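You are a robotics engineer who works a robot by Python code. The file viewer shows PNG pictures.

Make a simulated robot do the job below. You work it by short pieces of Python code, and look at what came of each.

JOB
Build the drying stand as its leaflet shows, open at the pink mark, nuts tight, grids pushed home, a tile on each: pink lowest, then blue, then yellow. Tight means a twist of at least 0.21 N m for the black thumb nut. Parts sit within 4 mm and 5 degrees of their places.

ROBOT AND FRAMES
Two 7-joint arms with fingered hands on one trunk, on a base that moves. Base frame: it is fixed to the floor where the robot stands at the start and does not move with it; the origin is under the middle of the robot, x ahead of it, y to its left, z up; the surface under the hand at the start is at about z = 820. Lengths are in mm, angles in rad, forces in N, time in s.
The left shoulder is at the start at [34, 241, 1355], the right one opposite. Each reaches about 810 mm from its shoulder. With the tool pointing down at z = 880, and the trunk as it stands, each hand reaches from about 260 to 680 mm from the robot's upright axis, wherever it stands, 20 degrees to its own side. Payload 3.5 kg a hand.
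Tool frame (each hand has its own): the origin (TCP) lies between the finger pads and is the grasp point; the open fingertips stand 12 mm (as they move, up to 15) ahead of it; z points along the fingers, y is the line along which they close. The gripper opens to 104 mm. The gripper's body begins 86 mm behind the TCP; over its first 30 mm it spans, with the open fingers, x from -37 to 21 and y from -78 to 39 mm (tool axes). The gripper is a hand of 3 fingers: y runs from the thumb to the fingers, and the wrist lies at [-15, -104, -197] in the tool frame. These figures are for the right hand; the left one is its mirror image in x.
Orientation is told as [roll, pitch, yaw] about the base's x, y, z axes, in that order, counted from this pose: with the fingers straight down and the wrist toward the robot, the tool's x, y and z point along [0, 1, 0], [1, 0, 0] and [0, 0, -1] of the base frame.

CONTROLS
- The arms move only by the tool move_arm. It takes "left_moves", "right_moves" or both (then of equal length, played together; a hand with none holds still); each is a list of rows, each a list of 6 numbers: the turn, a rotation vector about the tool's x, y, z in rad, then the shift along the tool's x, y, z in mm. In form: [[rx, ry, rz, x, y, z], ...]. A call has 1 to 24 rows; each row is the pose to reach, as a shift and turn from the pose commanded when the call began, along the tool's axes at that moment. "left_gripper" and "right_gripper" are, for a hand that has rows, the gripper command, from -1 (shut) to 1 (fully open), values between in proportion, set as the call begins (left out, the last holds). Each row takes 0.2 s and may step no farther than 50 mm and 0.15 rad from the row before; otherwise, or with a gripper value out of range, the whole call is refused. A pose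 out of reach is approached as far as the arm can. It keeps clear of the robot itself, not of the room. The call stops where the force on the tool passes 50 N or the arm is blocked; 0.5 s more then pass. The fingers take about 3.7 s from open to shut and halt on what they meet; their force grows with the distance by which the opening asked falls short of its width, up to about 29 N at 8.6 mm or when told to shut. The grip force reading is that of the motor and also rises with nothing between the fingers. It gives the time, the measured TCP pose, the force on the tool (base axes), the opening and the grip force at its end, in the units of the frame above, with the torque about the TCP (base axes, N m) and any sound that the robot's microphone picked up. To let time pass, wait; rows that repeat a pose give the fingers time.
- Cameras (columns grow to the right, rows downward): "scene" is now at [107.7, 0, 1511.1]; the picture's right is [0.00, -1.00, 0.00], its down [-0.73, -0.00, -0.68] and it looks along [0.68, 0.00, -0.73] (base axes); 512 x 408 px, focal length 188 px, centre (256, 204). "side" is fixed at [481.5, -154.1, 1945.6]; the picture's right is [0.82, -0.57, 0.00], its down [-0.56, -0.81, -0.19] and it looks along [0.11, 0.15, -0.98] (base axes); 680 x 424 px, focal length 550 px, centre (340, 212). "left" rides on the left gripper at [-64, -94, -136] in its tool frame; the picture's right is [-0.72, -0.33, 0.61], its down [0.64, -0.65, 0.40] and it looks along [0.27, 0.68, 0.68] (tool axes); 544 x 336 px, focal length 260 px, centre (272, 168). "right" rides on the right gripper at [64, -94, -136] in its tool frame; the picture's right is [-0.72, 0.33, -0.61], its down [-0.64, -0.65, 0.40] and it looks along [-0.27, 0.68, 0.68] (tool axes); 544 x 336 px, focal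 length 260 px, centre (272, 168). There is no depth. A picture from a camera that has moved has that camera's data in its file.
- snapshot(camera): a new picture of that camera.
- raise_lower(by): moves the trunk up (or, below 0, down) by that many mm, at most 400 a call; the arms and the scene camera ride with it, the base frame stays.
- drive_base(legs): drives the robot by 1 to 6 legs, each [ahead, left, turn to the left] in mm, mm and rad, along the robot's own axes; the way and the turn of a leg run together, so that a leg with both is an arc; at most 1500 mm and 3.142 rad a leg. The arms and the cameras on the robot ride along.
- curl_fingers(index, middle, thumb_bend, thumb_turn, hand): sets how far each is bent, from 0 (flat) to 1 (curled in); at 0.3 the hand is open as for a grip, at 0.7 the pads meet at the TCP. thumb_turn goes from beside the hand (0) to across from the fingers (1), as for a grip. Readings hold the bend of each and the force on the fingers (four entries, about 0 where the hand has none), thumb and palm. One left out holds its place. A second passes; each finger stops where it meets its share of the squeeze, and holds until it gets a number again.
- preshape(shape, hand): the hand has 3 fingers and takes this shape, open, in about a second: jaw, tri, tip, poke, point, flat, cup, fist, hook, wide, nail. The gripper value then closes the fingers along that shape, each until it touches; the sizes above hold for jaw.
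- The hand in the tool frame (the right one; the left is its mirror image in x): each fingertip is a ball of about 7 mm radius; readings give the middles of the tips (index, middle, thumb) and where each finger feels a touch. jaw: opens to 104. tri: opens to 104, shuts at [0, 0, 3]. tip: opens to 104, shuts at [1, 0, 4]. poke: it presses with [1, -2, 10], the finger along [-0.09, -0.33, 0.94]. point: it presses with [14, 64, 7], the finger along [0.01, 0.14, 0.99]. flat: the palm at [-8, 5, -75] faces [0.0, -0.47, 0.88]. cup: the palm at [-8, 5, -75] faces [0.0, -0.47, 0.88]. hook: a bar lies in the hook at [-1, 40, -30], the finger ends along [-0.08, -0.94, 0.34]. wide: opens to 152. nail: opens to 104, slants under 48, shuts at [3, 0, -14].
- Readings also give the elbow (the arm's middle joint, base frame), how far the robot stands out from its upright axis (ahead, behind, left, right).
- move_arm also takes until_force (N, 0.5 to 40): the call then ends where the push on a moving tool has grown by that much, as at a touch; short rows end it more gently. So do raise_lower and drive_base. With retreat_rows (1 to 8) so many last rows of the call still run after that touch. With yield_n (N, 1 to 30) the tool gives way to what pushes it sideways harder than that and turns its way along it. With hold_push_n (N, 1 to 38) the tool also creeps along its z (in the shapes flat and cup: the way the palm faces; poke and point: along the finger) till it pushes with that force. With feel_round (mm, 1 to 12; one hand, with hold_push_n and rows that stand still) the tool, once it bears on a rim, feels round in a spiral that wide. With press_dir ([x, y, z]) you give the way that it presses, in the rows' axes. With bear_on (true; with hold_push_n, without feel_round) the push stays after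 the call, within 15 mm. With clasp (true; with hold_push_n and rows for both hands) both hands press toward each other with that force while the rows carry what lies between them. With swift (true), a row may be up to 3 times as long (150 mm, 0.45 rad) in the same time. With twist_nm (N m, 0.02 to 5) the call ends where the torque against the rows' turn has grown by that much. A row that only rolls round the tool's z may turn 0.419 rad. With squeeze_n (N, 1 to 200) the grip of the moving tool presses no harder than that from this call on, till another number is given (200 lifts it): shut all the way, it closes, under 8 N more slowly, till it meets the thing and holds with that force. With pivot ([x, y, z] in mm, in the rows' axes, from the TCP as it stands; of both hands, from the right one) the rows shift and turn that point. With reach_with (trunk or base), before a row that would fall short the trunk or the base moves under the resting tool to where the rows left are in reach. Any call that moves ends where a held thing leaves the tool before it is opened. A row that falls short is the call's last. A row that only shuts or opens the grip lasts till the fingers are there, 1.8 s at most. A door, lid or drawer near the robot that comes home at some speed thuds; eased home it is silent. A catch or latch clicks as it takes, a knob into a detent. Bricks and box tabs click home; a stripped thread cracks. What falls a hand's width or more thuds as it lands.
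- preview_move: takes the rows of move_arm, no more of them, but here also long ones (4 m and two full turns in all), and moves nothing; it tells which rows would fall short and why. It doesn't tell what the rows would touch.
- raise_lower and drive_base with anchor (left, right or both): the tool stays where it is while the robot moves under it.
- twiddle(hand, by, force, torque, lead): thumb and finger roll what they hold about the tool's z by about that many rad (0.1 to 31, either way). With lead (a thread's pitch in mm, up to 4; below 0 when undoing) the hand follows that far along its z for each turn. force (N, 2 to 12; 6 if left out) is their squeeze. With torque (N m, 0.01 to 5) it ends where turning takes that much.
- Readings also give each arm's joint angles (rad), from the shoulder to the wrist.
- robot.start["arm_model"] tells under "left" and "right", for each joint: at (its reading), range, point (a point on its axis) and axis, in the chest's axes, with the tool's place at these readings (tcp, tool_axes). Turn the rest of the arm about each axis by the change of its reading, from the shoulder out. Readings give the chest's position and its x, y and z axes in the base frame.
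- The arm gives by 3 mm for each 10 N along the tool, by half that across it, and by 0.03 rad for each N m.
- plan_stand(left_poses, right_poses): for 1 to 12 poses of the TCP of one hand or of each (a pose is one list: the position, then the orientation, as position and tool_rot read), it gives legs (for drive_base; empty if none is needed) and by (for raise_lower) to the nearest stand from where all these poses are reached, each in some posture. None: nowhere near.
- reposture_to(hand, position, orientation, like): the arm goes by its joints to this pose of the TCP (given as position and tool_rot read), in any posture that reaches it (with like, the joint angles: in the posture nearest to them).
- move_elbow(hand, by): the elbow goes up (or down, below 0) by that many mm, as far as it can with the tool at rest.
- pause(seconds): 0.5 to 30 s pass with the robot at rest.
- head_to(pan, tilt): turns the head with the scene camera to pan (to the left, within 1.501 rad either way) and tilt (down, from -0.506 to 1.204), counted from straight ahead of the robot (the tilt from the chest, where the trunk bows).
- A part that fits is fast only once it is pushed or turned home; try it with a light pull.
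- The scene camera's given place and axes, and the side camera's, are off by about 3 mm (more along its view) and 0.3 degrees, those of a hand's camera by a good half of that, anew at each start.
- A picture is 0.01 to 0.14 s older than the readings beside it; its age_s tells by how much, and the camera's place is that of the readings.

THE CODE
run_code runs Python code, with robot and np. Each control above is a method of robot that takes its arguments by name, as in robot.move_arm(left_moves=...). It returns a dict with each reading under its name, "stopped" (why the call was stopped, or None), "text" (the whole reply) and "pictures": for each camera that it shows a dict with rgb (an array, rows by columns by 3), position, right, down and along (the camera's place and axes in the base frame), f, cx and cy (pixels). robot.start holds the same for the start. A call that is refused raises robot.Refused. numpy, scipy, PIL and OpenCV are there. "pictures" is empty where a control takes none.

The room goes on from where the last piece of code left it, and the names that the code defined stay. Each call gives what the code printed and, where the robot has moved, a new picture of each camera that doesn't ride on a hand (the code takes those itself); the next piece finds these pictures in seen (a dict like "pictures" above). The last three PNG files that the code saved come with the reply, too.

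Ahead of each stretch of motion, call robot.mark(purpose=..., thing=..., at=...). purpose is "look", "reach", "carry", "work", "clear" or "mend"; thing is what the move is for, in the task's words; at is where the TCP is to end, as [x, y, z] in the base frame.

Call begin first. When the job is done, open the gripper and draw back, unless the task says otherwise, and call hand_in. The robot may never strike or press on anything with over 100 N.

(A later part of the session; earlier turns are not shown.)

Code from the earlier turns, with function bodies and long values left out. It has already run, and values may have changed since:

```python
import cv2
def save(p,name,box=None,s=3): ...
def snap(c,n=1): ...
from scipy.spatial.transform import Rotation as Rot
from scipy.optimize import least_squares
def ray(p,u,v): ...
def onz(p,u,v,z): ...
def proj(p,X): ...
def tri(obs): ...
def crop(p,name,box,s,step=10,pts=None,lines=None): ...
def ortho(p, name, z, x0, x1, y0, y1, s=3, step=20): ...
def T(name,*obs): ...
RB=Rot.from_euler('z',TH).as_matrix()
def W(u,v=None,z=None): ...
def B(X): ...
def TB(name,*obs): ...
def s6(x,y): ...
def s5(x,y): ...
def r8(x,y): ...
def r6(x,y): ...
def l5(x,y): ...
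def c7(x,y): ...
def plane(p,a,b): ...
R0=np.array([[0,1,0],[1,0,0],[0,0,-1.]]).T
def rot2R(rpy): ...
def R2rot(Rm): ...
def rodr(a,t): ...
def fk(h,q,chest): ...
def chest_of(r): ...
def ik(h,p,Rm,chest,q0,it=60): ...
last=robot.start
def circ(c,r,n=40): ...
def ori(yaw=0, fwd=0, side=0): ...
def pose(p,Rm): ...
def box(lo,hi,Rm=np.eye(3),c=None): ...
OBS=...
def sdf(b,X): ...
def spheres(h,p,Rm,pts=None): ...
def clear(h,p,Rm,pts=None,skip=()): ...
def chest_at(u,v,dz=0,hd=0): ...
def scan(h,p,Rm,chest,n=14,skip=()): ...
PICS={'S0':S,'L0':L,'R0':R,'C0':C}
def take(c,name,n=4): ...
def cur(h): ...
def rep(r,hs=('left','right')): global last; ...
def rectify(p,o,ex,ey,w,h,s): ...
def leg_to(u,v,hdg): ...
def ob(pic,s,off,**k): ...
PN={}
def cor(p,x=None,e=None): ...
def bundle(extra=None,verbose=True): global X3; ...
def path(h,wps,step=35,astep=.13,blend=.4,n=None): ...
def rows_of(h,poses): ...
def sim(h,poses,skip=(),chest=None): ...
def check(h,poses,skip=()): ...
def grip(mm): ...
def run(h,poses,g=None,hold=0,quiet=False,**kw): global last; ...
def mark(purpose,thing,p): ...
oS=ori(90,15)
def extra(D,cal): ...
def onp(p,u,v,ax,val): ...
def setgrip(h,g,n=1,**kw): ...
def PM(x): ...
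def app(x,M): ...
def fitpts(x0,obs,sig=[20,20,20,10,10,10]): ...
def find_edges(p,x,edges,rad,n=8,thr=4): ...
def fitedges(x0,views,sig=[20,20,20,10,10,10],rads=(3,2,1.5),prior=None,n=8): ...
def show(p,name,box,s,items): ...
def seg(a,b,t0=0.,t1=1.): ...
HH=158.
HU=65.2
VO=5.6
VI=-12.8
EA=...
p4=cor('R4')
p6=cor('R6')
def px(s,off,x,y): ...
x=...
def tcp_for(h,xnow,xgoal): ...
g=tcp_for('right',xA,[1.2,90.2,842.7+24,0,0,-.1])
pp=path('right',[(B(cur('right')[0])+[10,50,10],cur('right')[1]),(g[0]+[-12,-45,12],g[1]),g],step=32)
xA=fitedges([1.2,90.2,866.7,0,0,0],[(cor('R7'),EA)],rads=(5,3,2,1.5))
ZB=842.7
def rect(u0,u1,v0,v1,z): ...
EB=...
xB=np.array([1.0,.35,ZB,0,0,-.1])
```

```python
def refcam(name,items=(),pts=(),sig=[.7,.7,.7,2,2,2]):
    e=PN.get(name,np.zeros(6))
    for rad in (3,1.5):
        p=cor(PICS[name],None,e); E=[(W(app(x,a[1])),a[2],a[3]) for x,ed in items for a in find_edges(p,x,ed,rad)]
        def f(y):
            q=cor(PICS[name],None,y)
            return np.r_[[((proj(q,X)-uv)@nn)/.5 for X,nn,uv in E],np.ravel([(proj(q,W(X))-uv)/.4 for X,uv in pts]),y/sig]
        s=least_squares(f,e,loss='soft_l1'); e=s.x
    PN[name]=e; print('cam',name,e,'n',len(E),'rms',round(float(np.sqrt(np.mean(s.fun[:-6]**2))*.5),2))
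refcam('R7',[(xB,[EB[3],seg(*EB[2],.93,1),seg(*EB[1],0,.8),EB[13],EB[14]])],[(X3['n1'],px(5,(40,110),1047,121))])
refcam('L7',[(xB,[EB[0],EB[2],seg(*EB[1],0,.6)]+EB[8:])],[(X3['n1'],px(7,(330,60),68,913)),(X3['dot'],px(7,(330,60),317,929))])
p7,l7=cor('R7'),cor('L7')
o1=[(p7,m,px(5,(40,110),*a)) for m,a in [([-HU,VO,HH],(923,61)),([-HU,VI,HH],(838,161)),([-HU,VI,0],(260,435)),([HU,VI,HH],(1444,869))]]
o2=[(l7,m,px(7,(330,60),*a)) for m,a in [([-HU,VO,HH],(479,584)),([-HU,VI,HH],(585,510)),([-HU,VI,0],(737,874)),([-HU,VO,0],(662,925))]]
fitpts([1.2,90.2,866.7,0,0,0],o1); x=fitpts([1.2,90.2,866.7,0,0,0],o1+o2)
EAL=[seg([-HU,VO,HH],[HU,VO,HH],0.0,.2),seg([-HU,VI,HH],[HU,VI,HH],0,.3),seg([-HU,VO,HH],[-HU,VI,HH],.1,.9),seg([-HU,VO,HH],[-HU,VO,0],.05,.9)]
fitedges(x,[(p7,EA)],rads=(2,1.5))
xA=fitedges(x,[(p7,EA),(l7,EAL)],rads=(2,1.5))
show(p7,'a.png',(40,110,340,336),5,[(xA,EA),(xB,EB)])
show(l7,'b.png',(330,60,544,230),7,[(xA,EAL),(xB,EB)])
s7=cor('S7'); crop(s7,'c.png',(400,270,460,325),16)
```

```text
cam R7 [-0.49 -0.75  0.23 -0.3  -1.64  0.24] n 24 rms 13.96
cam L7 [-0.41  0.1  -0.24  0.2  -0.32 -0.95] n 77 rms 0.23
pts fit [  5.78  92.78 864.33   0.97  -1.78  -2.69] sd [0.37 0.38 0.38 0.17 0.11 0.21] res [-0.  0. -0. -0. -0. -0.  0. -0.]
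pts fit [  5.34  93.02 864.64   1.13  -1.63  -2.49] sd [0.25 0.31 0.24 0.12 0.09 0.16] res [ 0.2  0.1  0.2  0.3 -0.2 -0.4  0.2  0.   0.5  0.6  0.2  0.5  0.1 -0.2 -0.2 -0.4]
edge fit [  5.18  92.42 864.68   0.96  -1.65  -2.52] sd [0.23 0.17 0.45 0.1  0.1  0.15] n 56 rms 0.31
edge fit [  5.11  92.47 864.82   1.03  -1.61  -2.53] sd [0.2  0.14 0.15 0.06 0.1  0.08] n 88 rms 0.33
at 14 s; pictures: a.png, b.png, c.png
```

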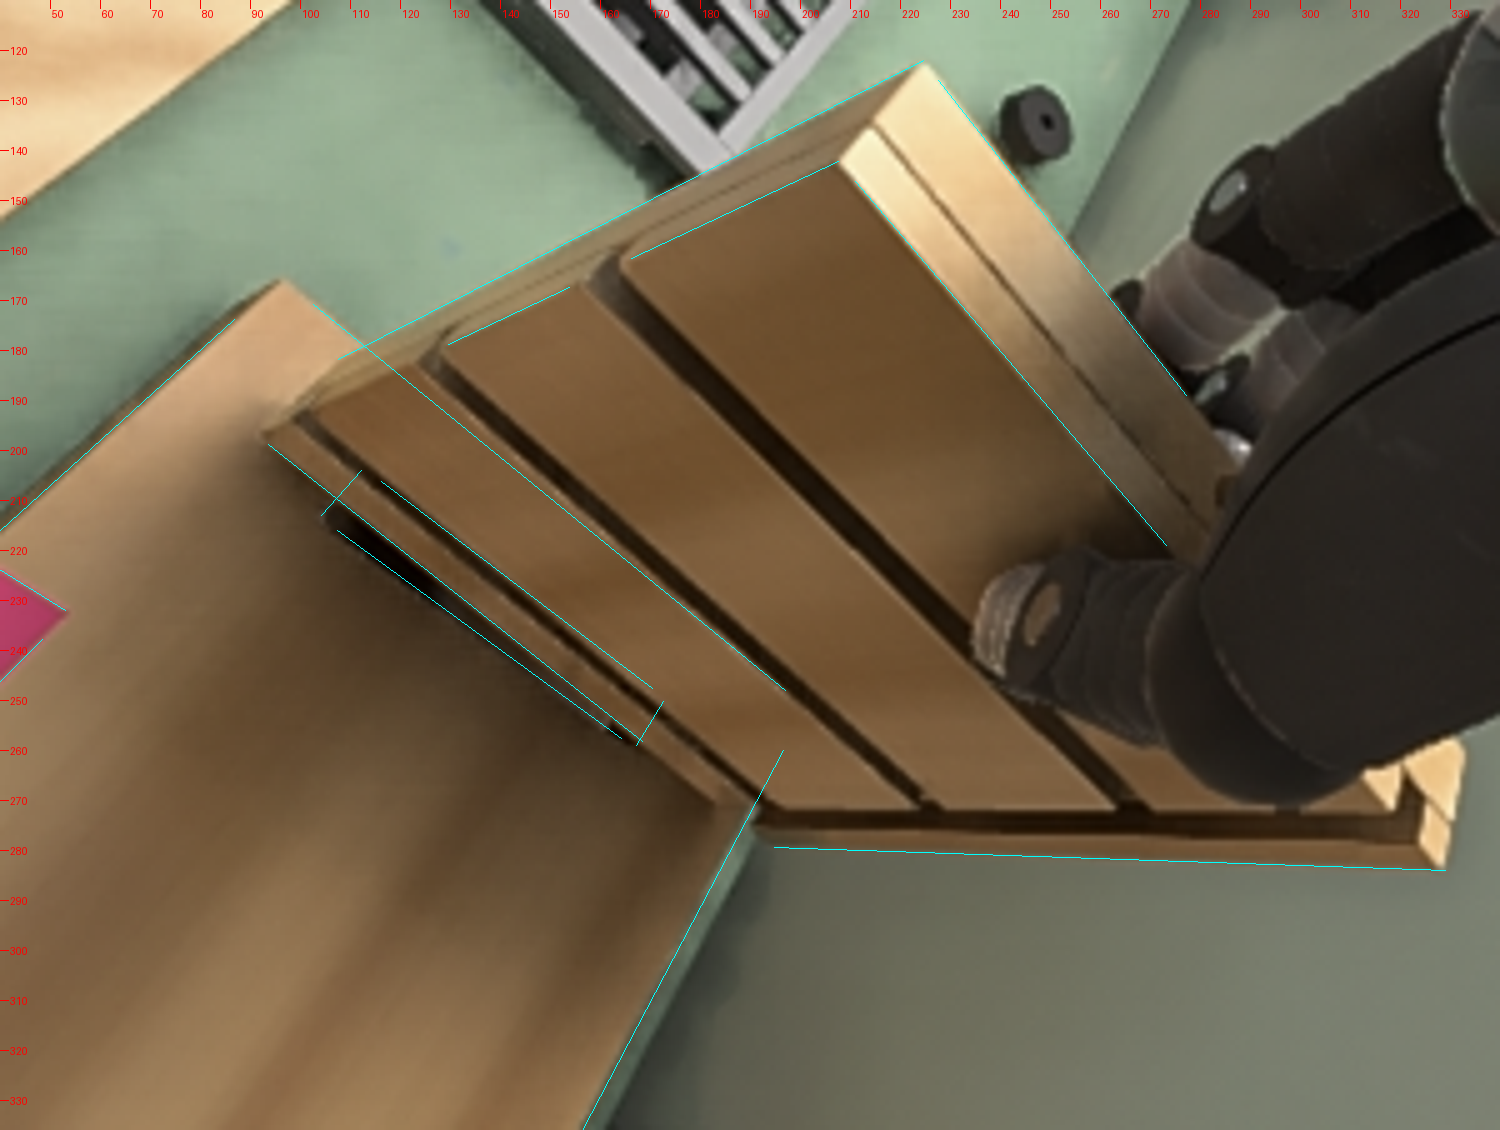

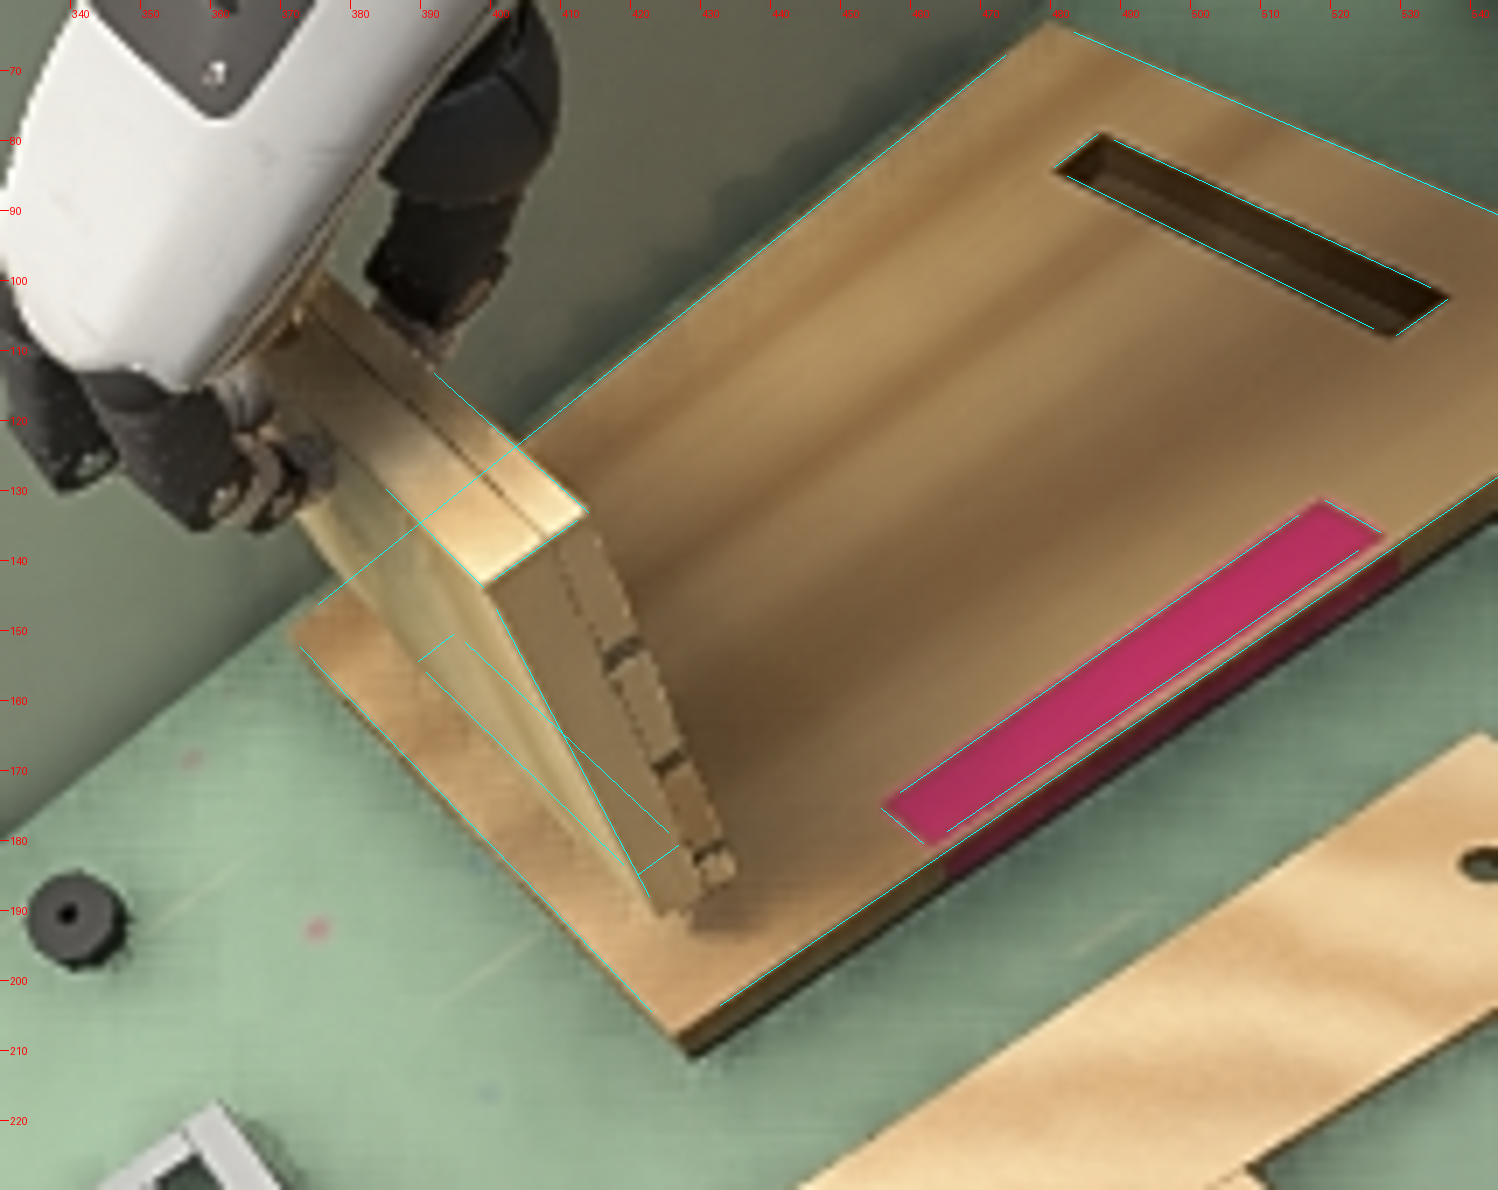

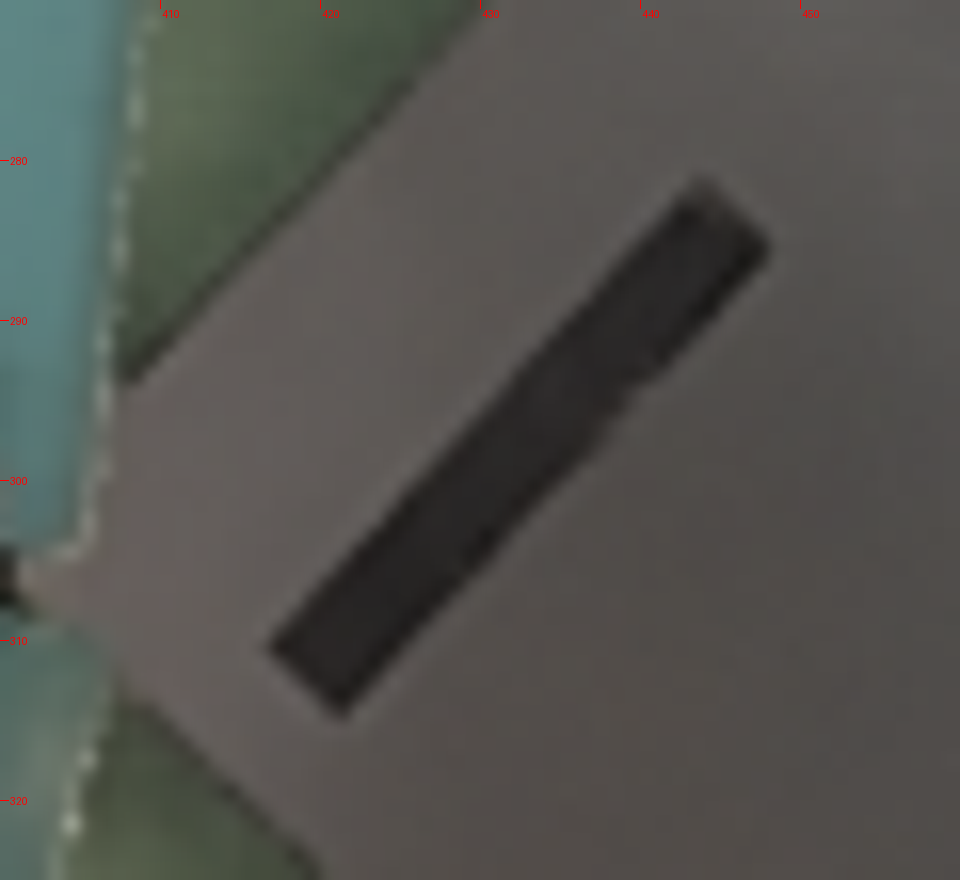

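```python
refcam('R7',[(xB,[EB[3],seg(*EB[2],.93,1),seg(*EB[1],0,.8),EB[13],EB[14]])],[(X3['n2'],px(5,(40,110),1047,121))])
p7=cor('R7'); xA=fitedges(xA,[(p7,EA),(l7,EAL)],rads=(2,1.5))
g=tcp_for('right',xA,[1.15,90.2,ZB+19,0,0,-.1]); print(g[0]); zhome=g[0][2]-19
mark('carry','left side of the drying stand',g[0]-[0,0,19])
run('right',[(W(g[0]-[0,0,d]),g[1]) for d in (0,2,5,8,11,14,17,20,22)],until_force=5); print('home z',zhome)
take('right','R8');take('left','L8')
crop(cor('R8'),'a.png',(40,110,340,336),4);crop(cor('L8'),'b.png',(330,60,544,230),6)
```

```text
cam R7 [-0.51 -0.76 -0.04 -0.39 -0.82  0.39] n 24 rms 0.27
edge fit [  5.16  92.43 864.92   1.03  -1.63  -2.59] sd [0.2  0.14 0.15 0.06 0.09 0.08] n 88 rms 0.33
[  1.57  86.91 999.5 ]
t 16.5 stopped stopped in row 9 (right hand): the force on the tool changed by as much as was asked; the commanded pose now lies on the row's line, as far along as the tool got chest [-538.37   23.44 1405.6 ] []
  right tcp [  0.75  87.27 981.8 ] rpy [  0.44 -14.32  90.4 ] F [-0.55 -0.2  -2.6 ] T [-0.02  0.    0.11] gap 12.7 gf 29.1 ff [19.4, 10.8, 0.0, 0.1, 27.5, 0.1]
    q [1.018, -0.106, -1.093, 0.583, 1.353, -0.843, -1.283] elbow [-258.99 -157.45 1254.  ] clear (74, 'wall', 'wrist')
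home z 980.504753454295
at 16 s; pictures: scene, side, a.png, b.png
```

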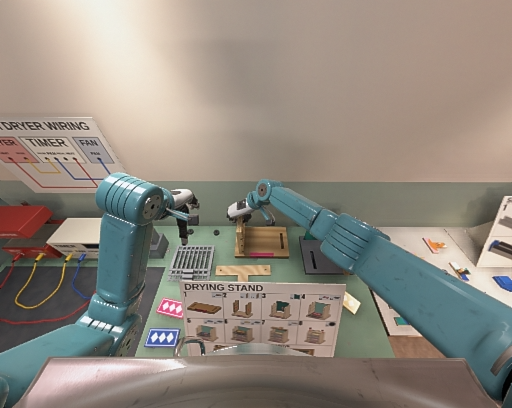

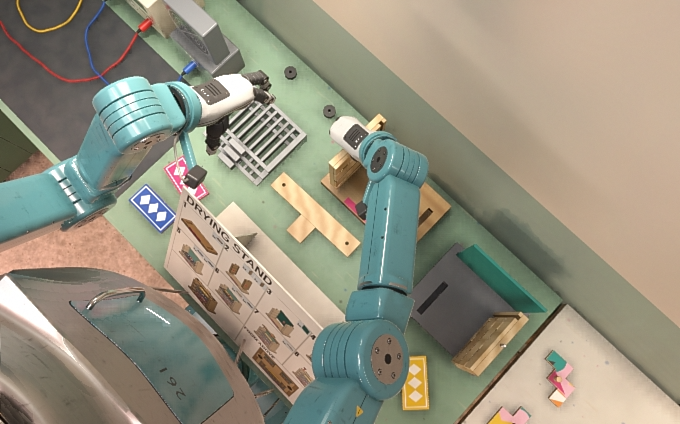

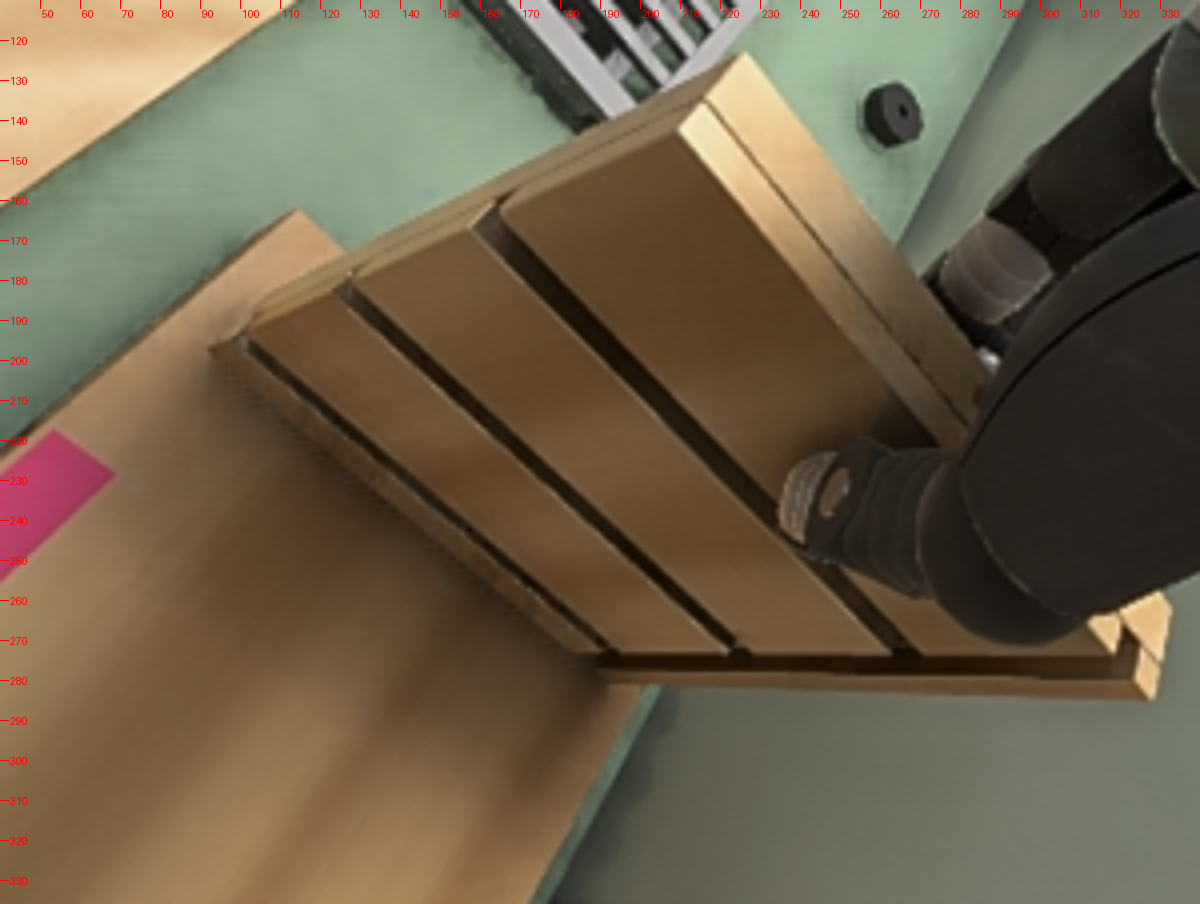

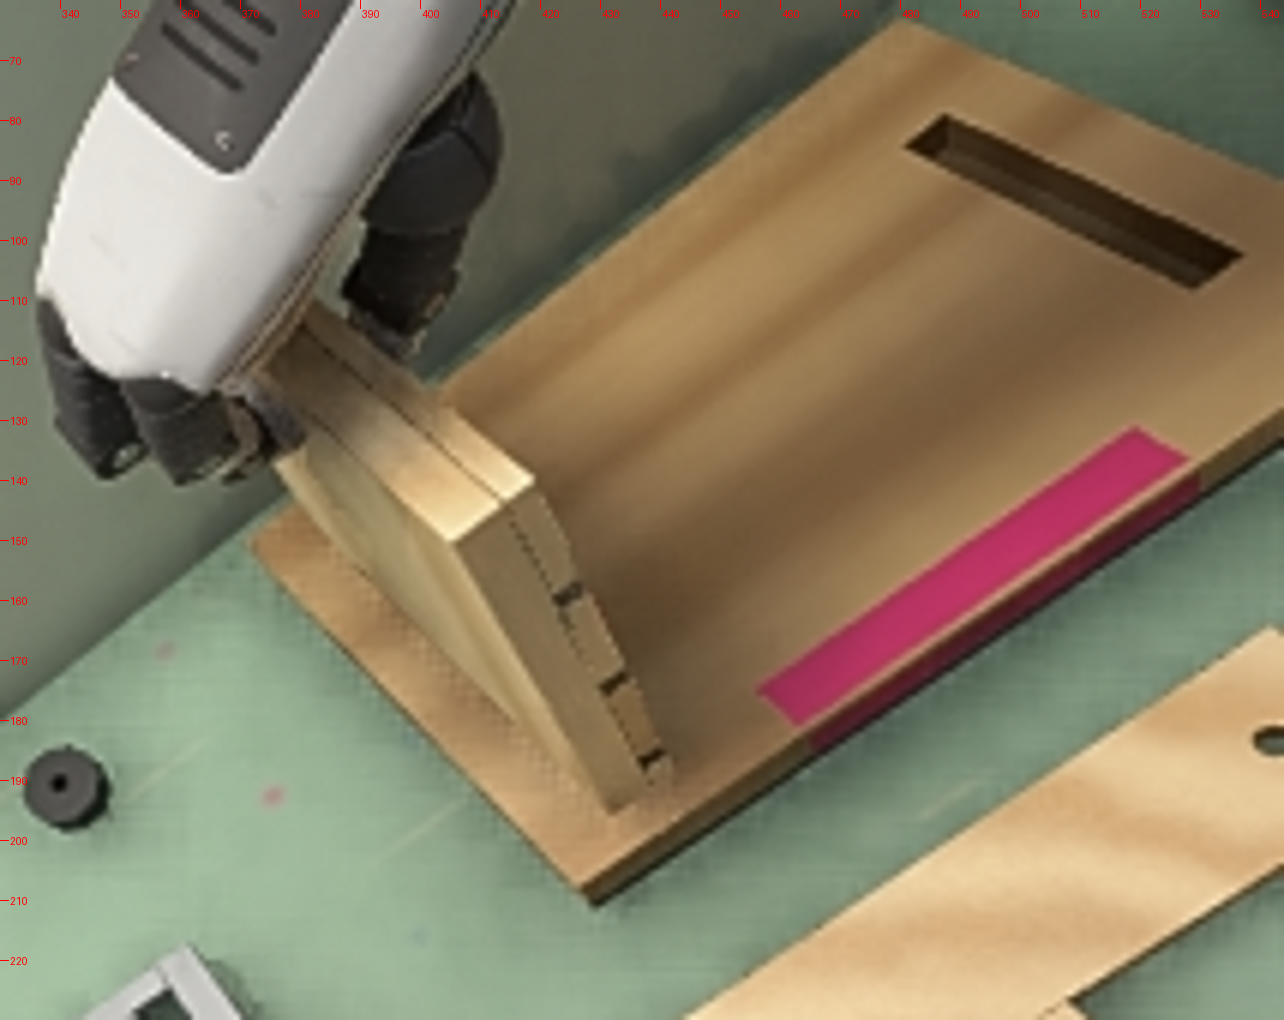

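```python
def tdir(h,d): return [float(a) for a in cur(h)[1].T@(RB@np.array(d,float))]
def extra_lines(): 
    std=set(robot.start.keys()); print([l for l in last['text'].split('\n') if l.split(':')[0] not in std])
mark('work','left side of the drying stand',[1,87,979])
rep(robot.move_arm(right_moves=[[0,0,0,0,0,0]]*4,hold_push_n=14,press_dir=tdir('right',[0,0,-1])),('right',)); extra_lines()
take('right','R9');take('left','L9')
refcam('L9',[(xB,[EB[0],EB[2],seg(*EB[1],0,.6)]+EB[8:])],[(X3['n1'],px(7,(330,60),68,913)),(X3['dot'],px(7,(330,60),317,929))])
refcam('R9',[(xB,[EB[3],seg(*EB[2],.93,1),seg(*EB[1],0,.8),EB[13],EB[14]])])
xA=fitedges([1.15,90.2,ZB,0,0,-.1],[(cor('R9'),EA),(cor('L9'),EAL)],rads=(2.5,1.5))
show(cor('L9'),'b.png',(330,60,544,230),6,[(xA,EAL),(xB,EB)])
```

```text
t 17.6 stopped None chest [-539.82   23.83 1405.8 ] []
  right tcp [  0.88  88.98 980.4 ] rpy [  0.47 -14.5   90.05] F [-3.63 -1.32 13.9 ] T [-0.05  0.01  0.07] gap 12.9 gf 28.8 ff [20.4, 11.7, 0.0, 0.0, 30.8, 0.0]
    q [1.019, -0.122, -1.084, 0.552, 1.358, -0.833, -1.3] elbow [-263.08 -152.87 1255.9 ] clear (75, 'wall', 'wrist')
['left_mean force: [-0.11, 0.31, -0.06]', 'right_mean force: [-2.04, -1.87, 9.63]', 'right_touch: [[0.5, 9.4, 2.9], [-10.4, 8.8, 2.4], [0.3, -9.4, 2.4]]', "right joints allow a turn about the tool's z of: [1.571, 0.0]"]
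cam L9 [ 0.17  0.61 -0.36 -1.91  1.67  0.8 ] n 79 rms 0.33
cam R9 [ 0.03 -0.74  0.8   1.09  0.29 -0.35] n 24 rms 0.26
edge fit [  0.68  90.51 843.6   -0.72   0.09  -0.26] sd [0.19 0.14 0.15 0.06 0.09 0.08] n 88 rms 0.32
at 18 s; pictures: scene, side, b.png
```

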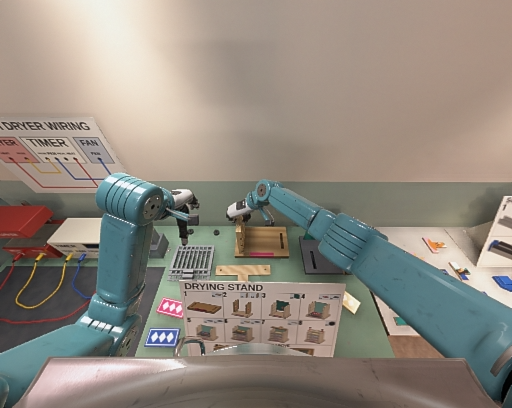

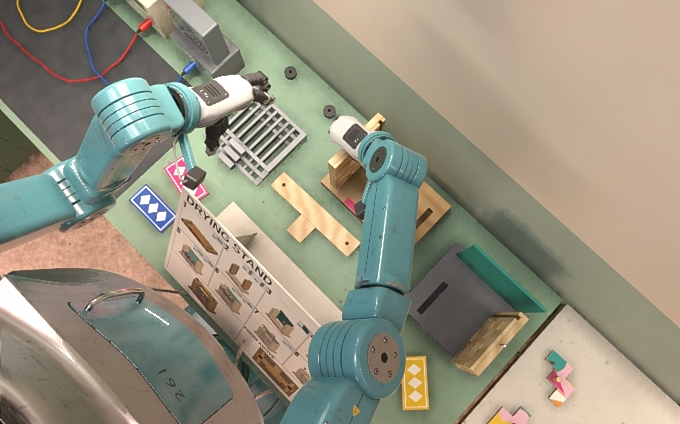

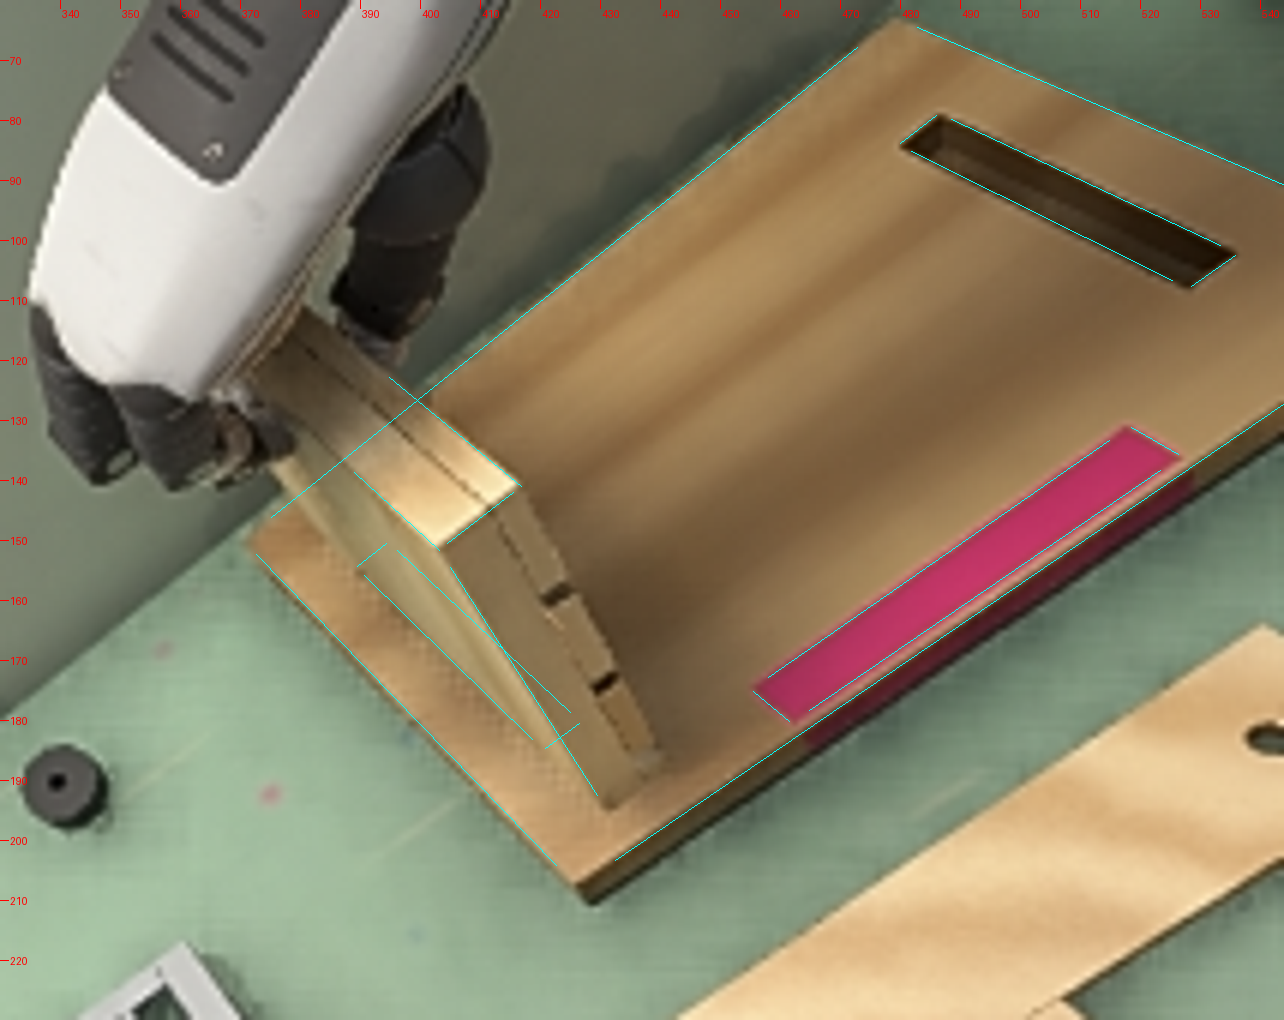

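```python
OBS['sideA']=box([-65,76,843],[67,97,1022])
mark('clear','left side of the drying stand',[-12,86,1045])
rep(robot.move_arm(right_moves=[[0,0,0]+tdir('right',[0,-.8,3])]*3,right_gripper=grip(46)),('right',))
mark('reach','right side of the drying stand',[-89,-327.8,980])
pp=path('right',[([-16,87,1060],oS),([-95,-270,1065],oS),([-102,-327.8,1035],oS)],step=36,blend=.3); (c,e),t=check('right',pp,skip=('sideA',))
if c>15 and t.startswith('every'):
    run('right',pp); take('right','R10'); take('left','L10'); take('side','S10')
    # right side: outer face at -v, seen by the right camera
    ER=[seg([-HU,-VO,HH],[-HU,-VO,0]),seg([-HU,-VO,HH],[HU,-VO,HH],0.02,.45),seg([-HU,-VI,HH],[HU,-VI,HH],0.02,.4),seg([-HU,-VO,0],[HU,-VO,0],.02,.95),seg([HU,-VO,0],[HU,-VO,HH],0,.6),seg([-HU,-VI,HH],[-HU,-VI,HH-38]),seg([-HU,-VI,HH-52],[-HU,-VI,HH-85]),seg([-HU,-VI,HH],[-HU,-VO,HH],.1,.9)]
    xR=fitedges([-88.7,-332,841.3,0,0,0],[(cor('R10'),ER)]); show(cor('R10'),'a.png',(0,0,400,336),3.5,[(xR,ER)])
```

```text
t 18.6 stopped None chest [-538.15   23.5  1404.9 ] []
  right tcp [  1.71  86.47 976.  ] rpy [  0.3  -14.32  89.81] F [-0.82 -0.04  0.  ] T [-0.01  0.01  0.01] gap 31.8 gf 0.0 ff [0.0, 0.1, 0.1, 0.1, 0.0, 0.0]
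    q [1.012, -0.12, -1.084, 0.548, 1.356, -0.831, -1.304] elbow [-264.7  -156.93 1255.2 ] clear (11, 'sideA', 'thumb')
right rows 16 worst (69, 'sideB', 'thumb', 15) ikerr 0.0 q [ 0.67  1.1  -0.86  1.46  1.86 -1.06 -1.63] elbow [-408.09 -475.51 1290.81]
preview: every row is in reach
right fingertips at the last pose, as now bent (base frame): [[656.0, -315.0, 1032.0], [668.0, -313.0, 1035.0], [669.0, -370.0, 1033.0]]
t 22.3 stopped None chest [-538.15   23.5  1404.6 ] []
  right tcp [-101.83 -328.4  1034.8 ] rpy [ -0.08 -15.13  89.93] F [ 0.04 -0.31  0.6 ] T [-0.02  0.    0.  ] gap 45.7 gf 0.1 ff [0.1, 0.0, 0.0, 0.0, 0.1, 0.0]
    q [0.735, 1.122, -0.963, 1.466, 1.911, -1.019, -1.648] elbow [-404.65 -479.11 1300.1 ] clear (69, 'sideB', 'thumb')
edge fit [ -87.99 -333.18  841.51   -0.33    0.32    0.18] sd [0.31 0.26 0.82 0.12 0.1  0.16] n 62 rms 0.25
at 22 s; pictures: scene, side, a.png
```

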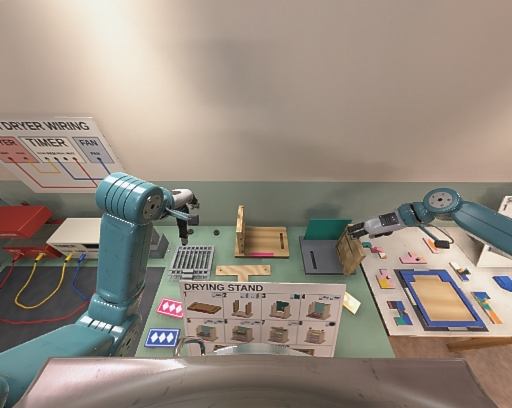

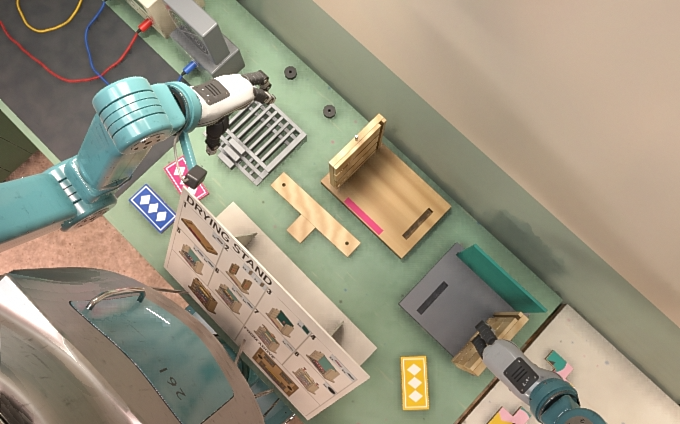

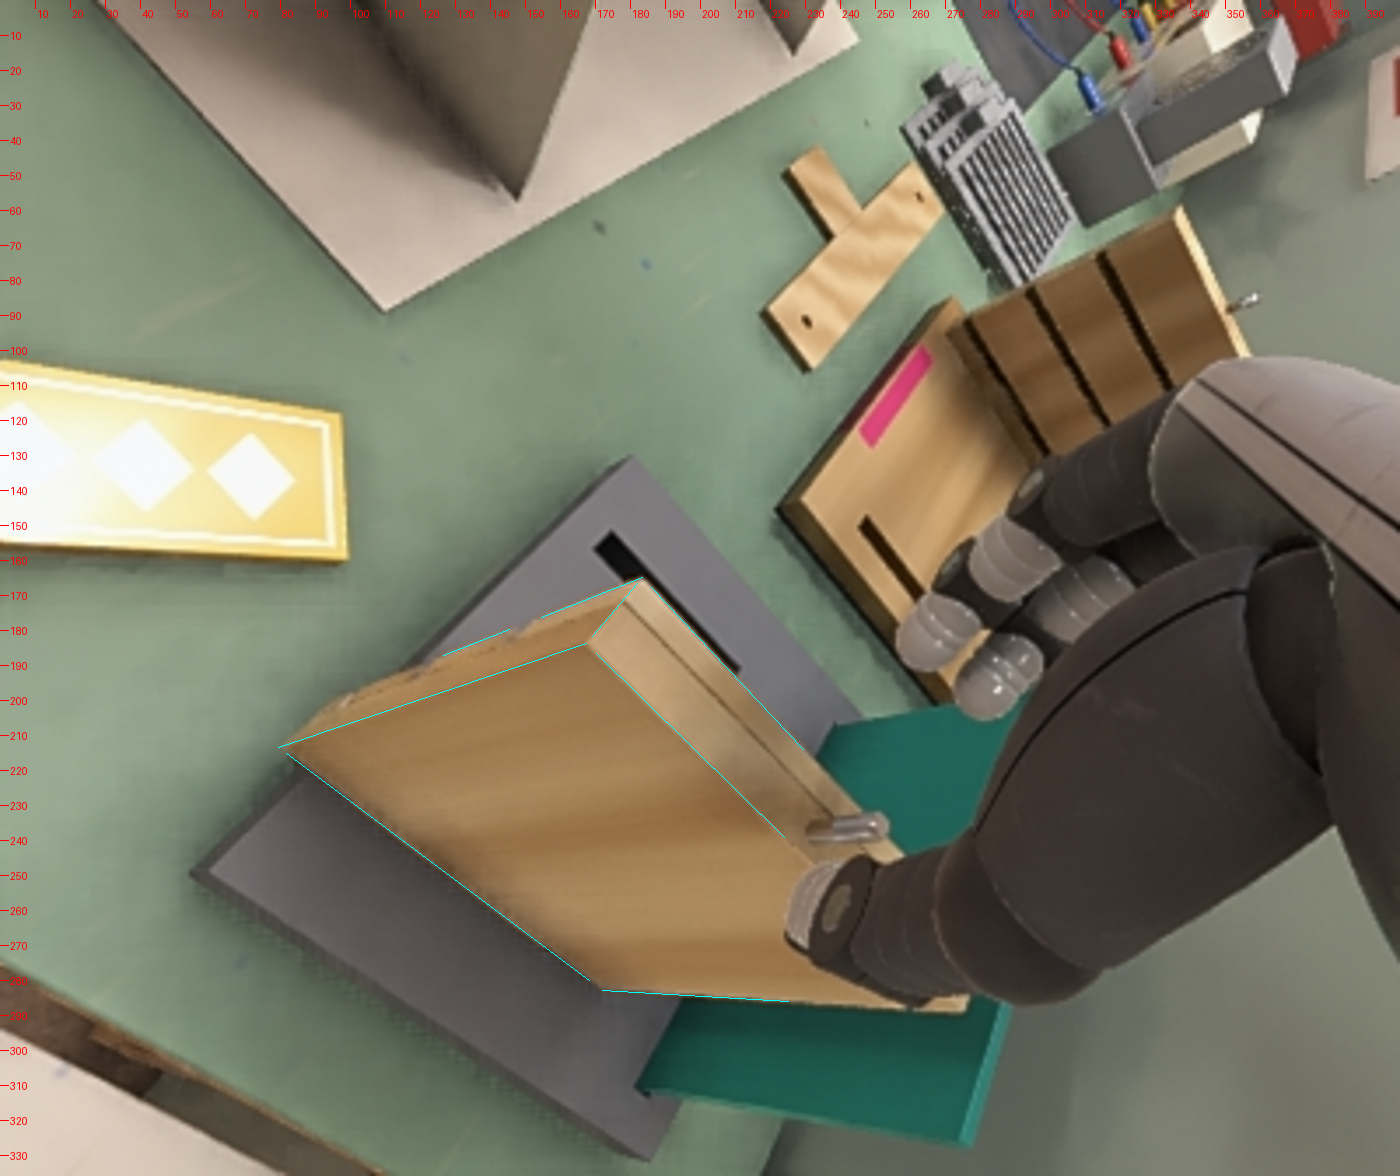

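```python
run('right',path('right',[([-88.6,-328,980],oS)],step=22),quiet=True)
setgrip('right',-1)
if 10<last['right_finger_gap']<19:
    gB=cur('right'); pB=B(gB[0]); del OBS['sideB']
    tB=pB+[.83+88.2,-89.45+332.5,1.5]
    mark('carry','right side of the drying stand',tB)
    up=[(W(pB+[0,0,z]),gB[1]) for z in (3,9,17,28)]
    run('right',up)
    pp=path('right',[(pB+[0,30,40],gB[1]),([-80,-150,1020],gB[1]),(tB+[0,0,24],gB[1])],step=30); (c,e),t=check('right',pp)
    if c>15 and t.startswith('every'):
        run('right',pp); take('right','R11'); take('left','L11')
        x=np.array([.83,-89.45,ZB+24,0,0,0])
        show(cor('R11'),'a.png',(40,90,340,336),4.5,[(x,ER),(xB,EB)]); show(cor('L11'),'b.png',(330,0,544,230),5,[(x,ER),(xB,EB)])
```

```text
t 26.0 stopped None chest [-538.02   23.67 1404.6 ] []
  right tcp [ -89.59 -326.86  981.9 ] rpy [ -0.03 -14.9   89.87] F [-0.51 -0.51  0.6 ] T [ 0.01 -0.01 -0.09] gap 11.5 gf 28.9 ff [17.7, 8.9, 0.1, 0.0, 26.8, 0.1]
    q [0.698, 0.986, -0.965, 1.262, 1.899, -1.005, -1.778] elbow [-389.75 -456.48 1269.8 ] clear (17, 'sideB', 'thumb')
[[7.8, 12.5, 3.6], [-9.9, 11.3, 3.2], [-0.3, -16.3, 2.8]] ['right_touch: [[7.9, 8.1, 4.2], [-10.6, 8.7, 2.9], [0.6, -11.5, 3.2]]']
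t 27.2 stopped None chest [-538.15   23.5  1404.6 ] []
  right tcp [ -88.75 -327.23 1008.4 ] rpy [ -0.3  -15.07  89.93] F [-0.02  0.41 -3.2 ] T [0.02 0.02 0.  ] gap 11.5 gf 29.1 ff [17.2, 8.9, 0.0, 0.0, 25.8, 0.0]
    q [0.724, 1.033, -0.953, 1.342, 1.887, -1.031, -1.709] elbow [-390.73 -462.92 1283.3 ] clear (131, 'back', 'thumb')
right rows 11 worst (78, 'wall', 'wrist', 10) ikerr 0.0 q [ 0.98  0.44 -1.13  1.12  1.51 -0.94 -1.26] elbow [-278.7  -320.75 1249.67]
preview: every row is in reach
right fingertips at the last pose, as now bent (base frame): [[706.0, -72.0, 1004.0], [721.0, -68.0, 1008.0], [717.0, -98.0, 1006.0]]
t 29.8 stopped None chest [-538.47   22.44 1405.5 ] []
  right tcp [  -0.86  -83.29 1009.5 ] rpy [  0.34 -14.84  89.99] F [-0.49  0.61 -2.6 ] T [-0.02  0.05  0.  ] gap 11.6 gf 28.8 ff [18.9, 8.7, 0.0, 0.1, 27.8, 0.0]
    q [0.981, 0.442, -1.141, 1.117, 1.527, -0.93, -1.264] elbow [-281.11 -320.37 1251.8 ] clear (78, 'wall', 'wrist')
at 30 s; pictures: scene, side, a.png, b.png
```

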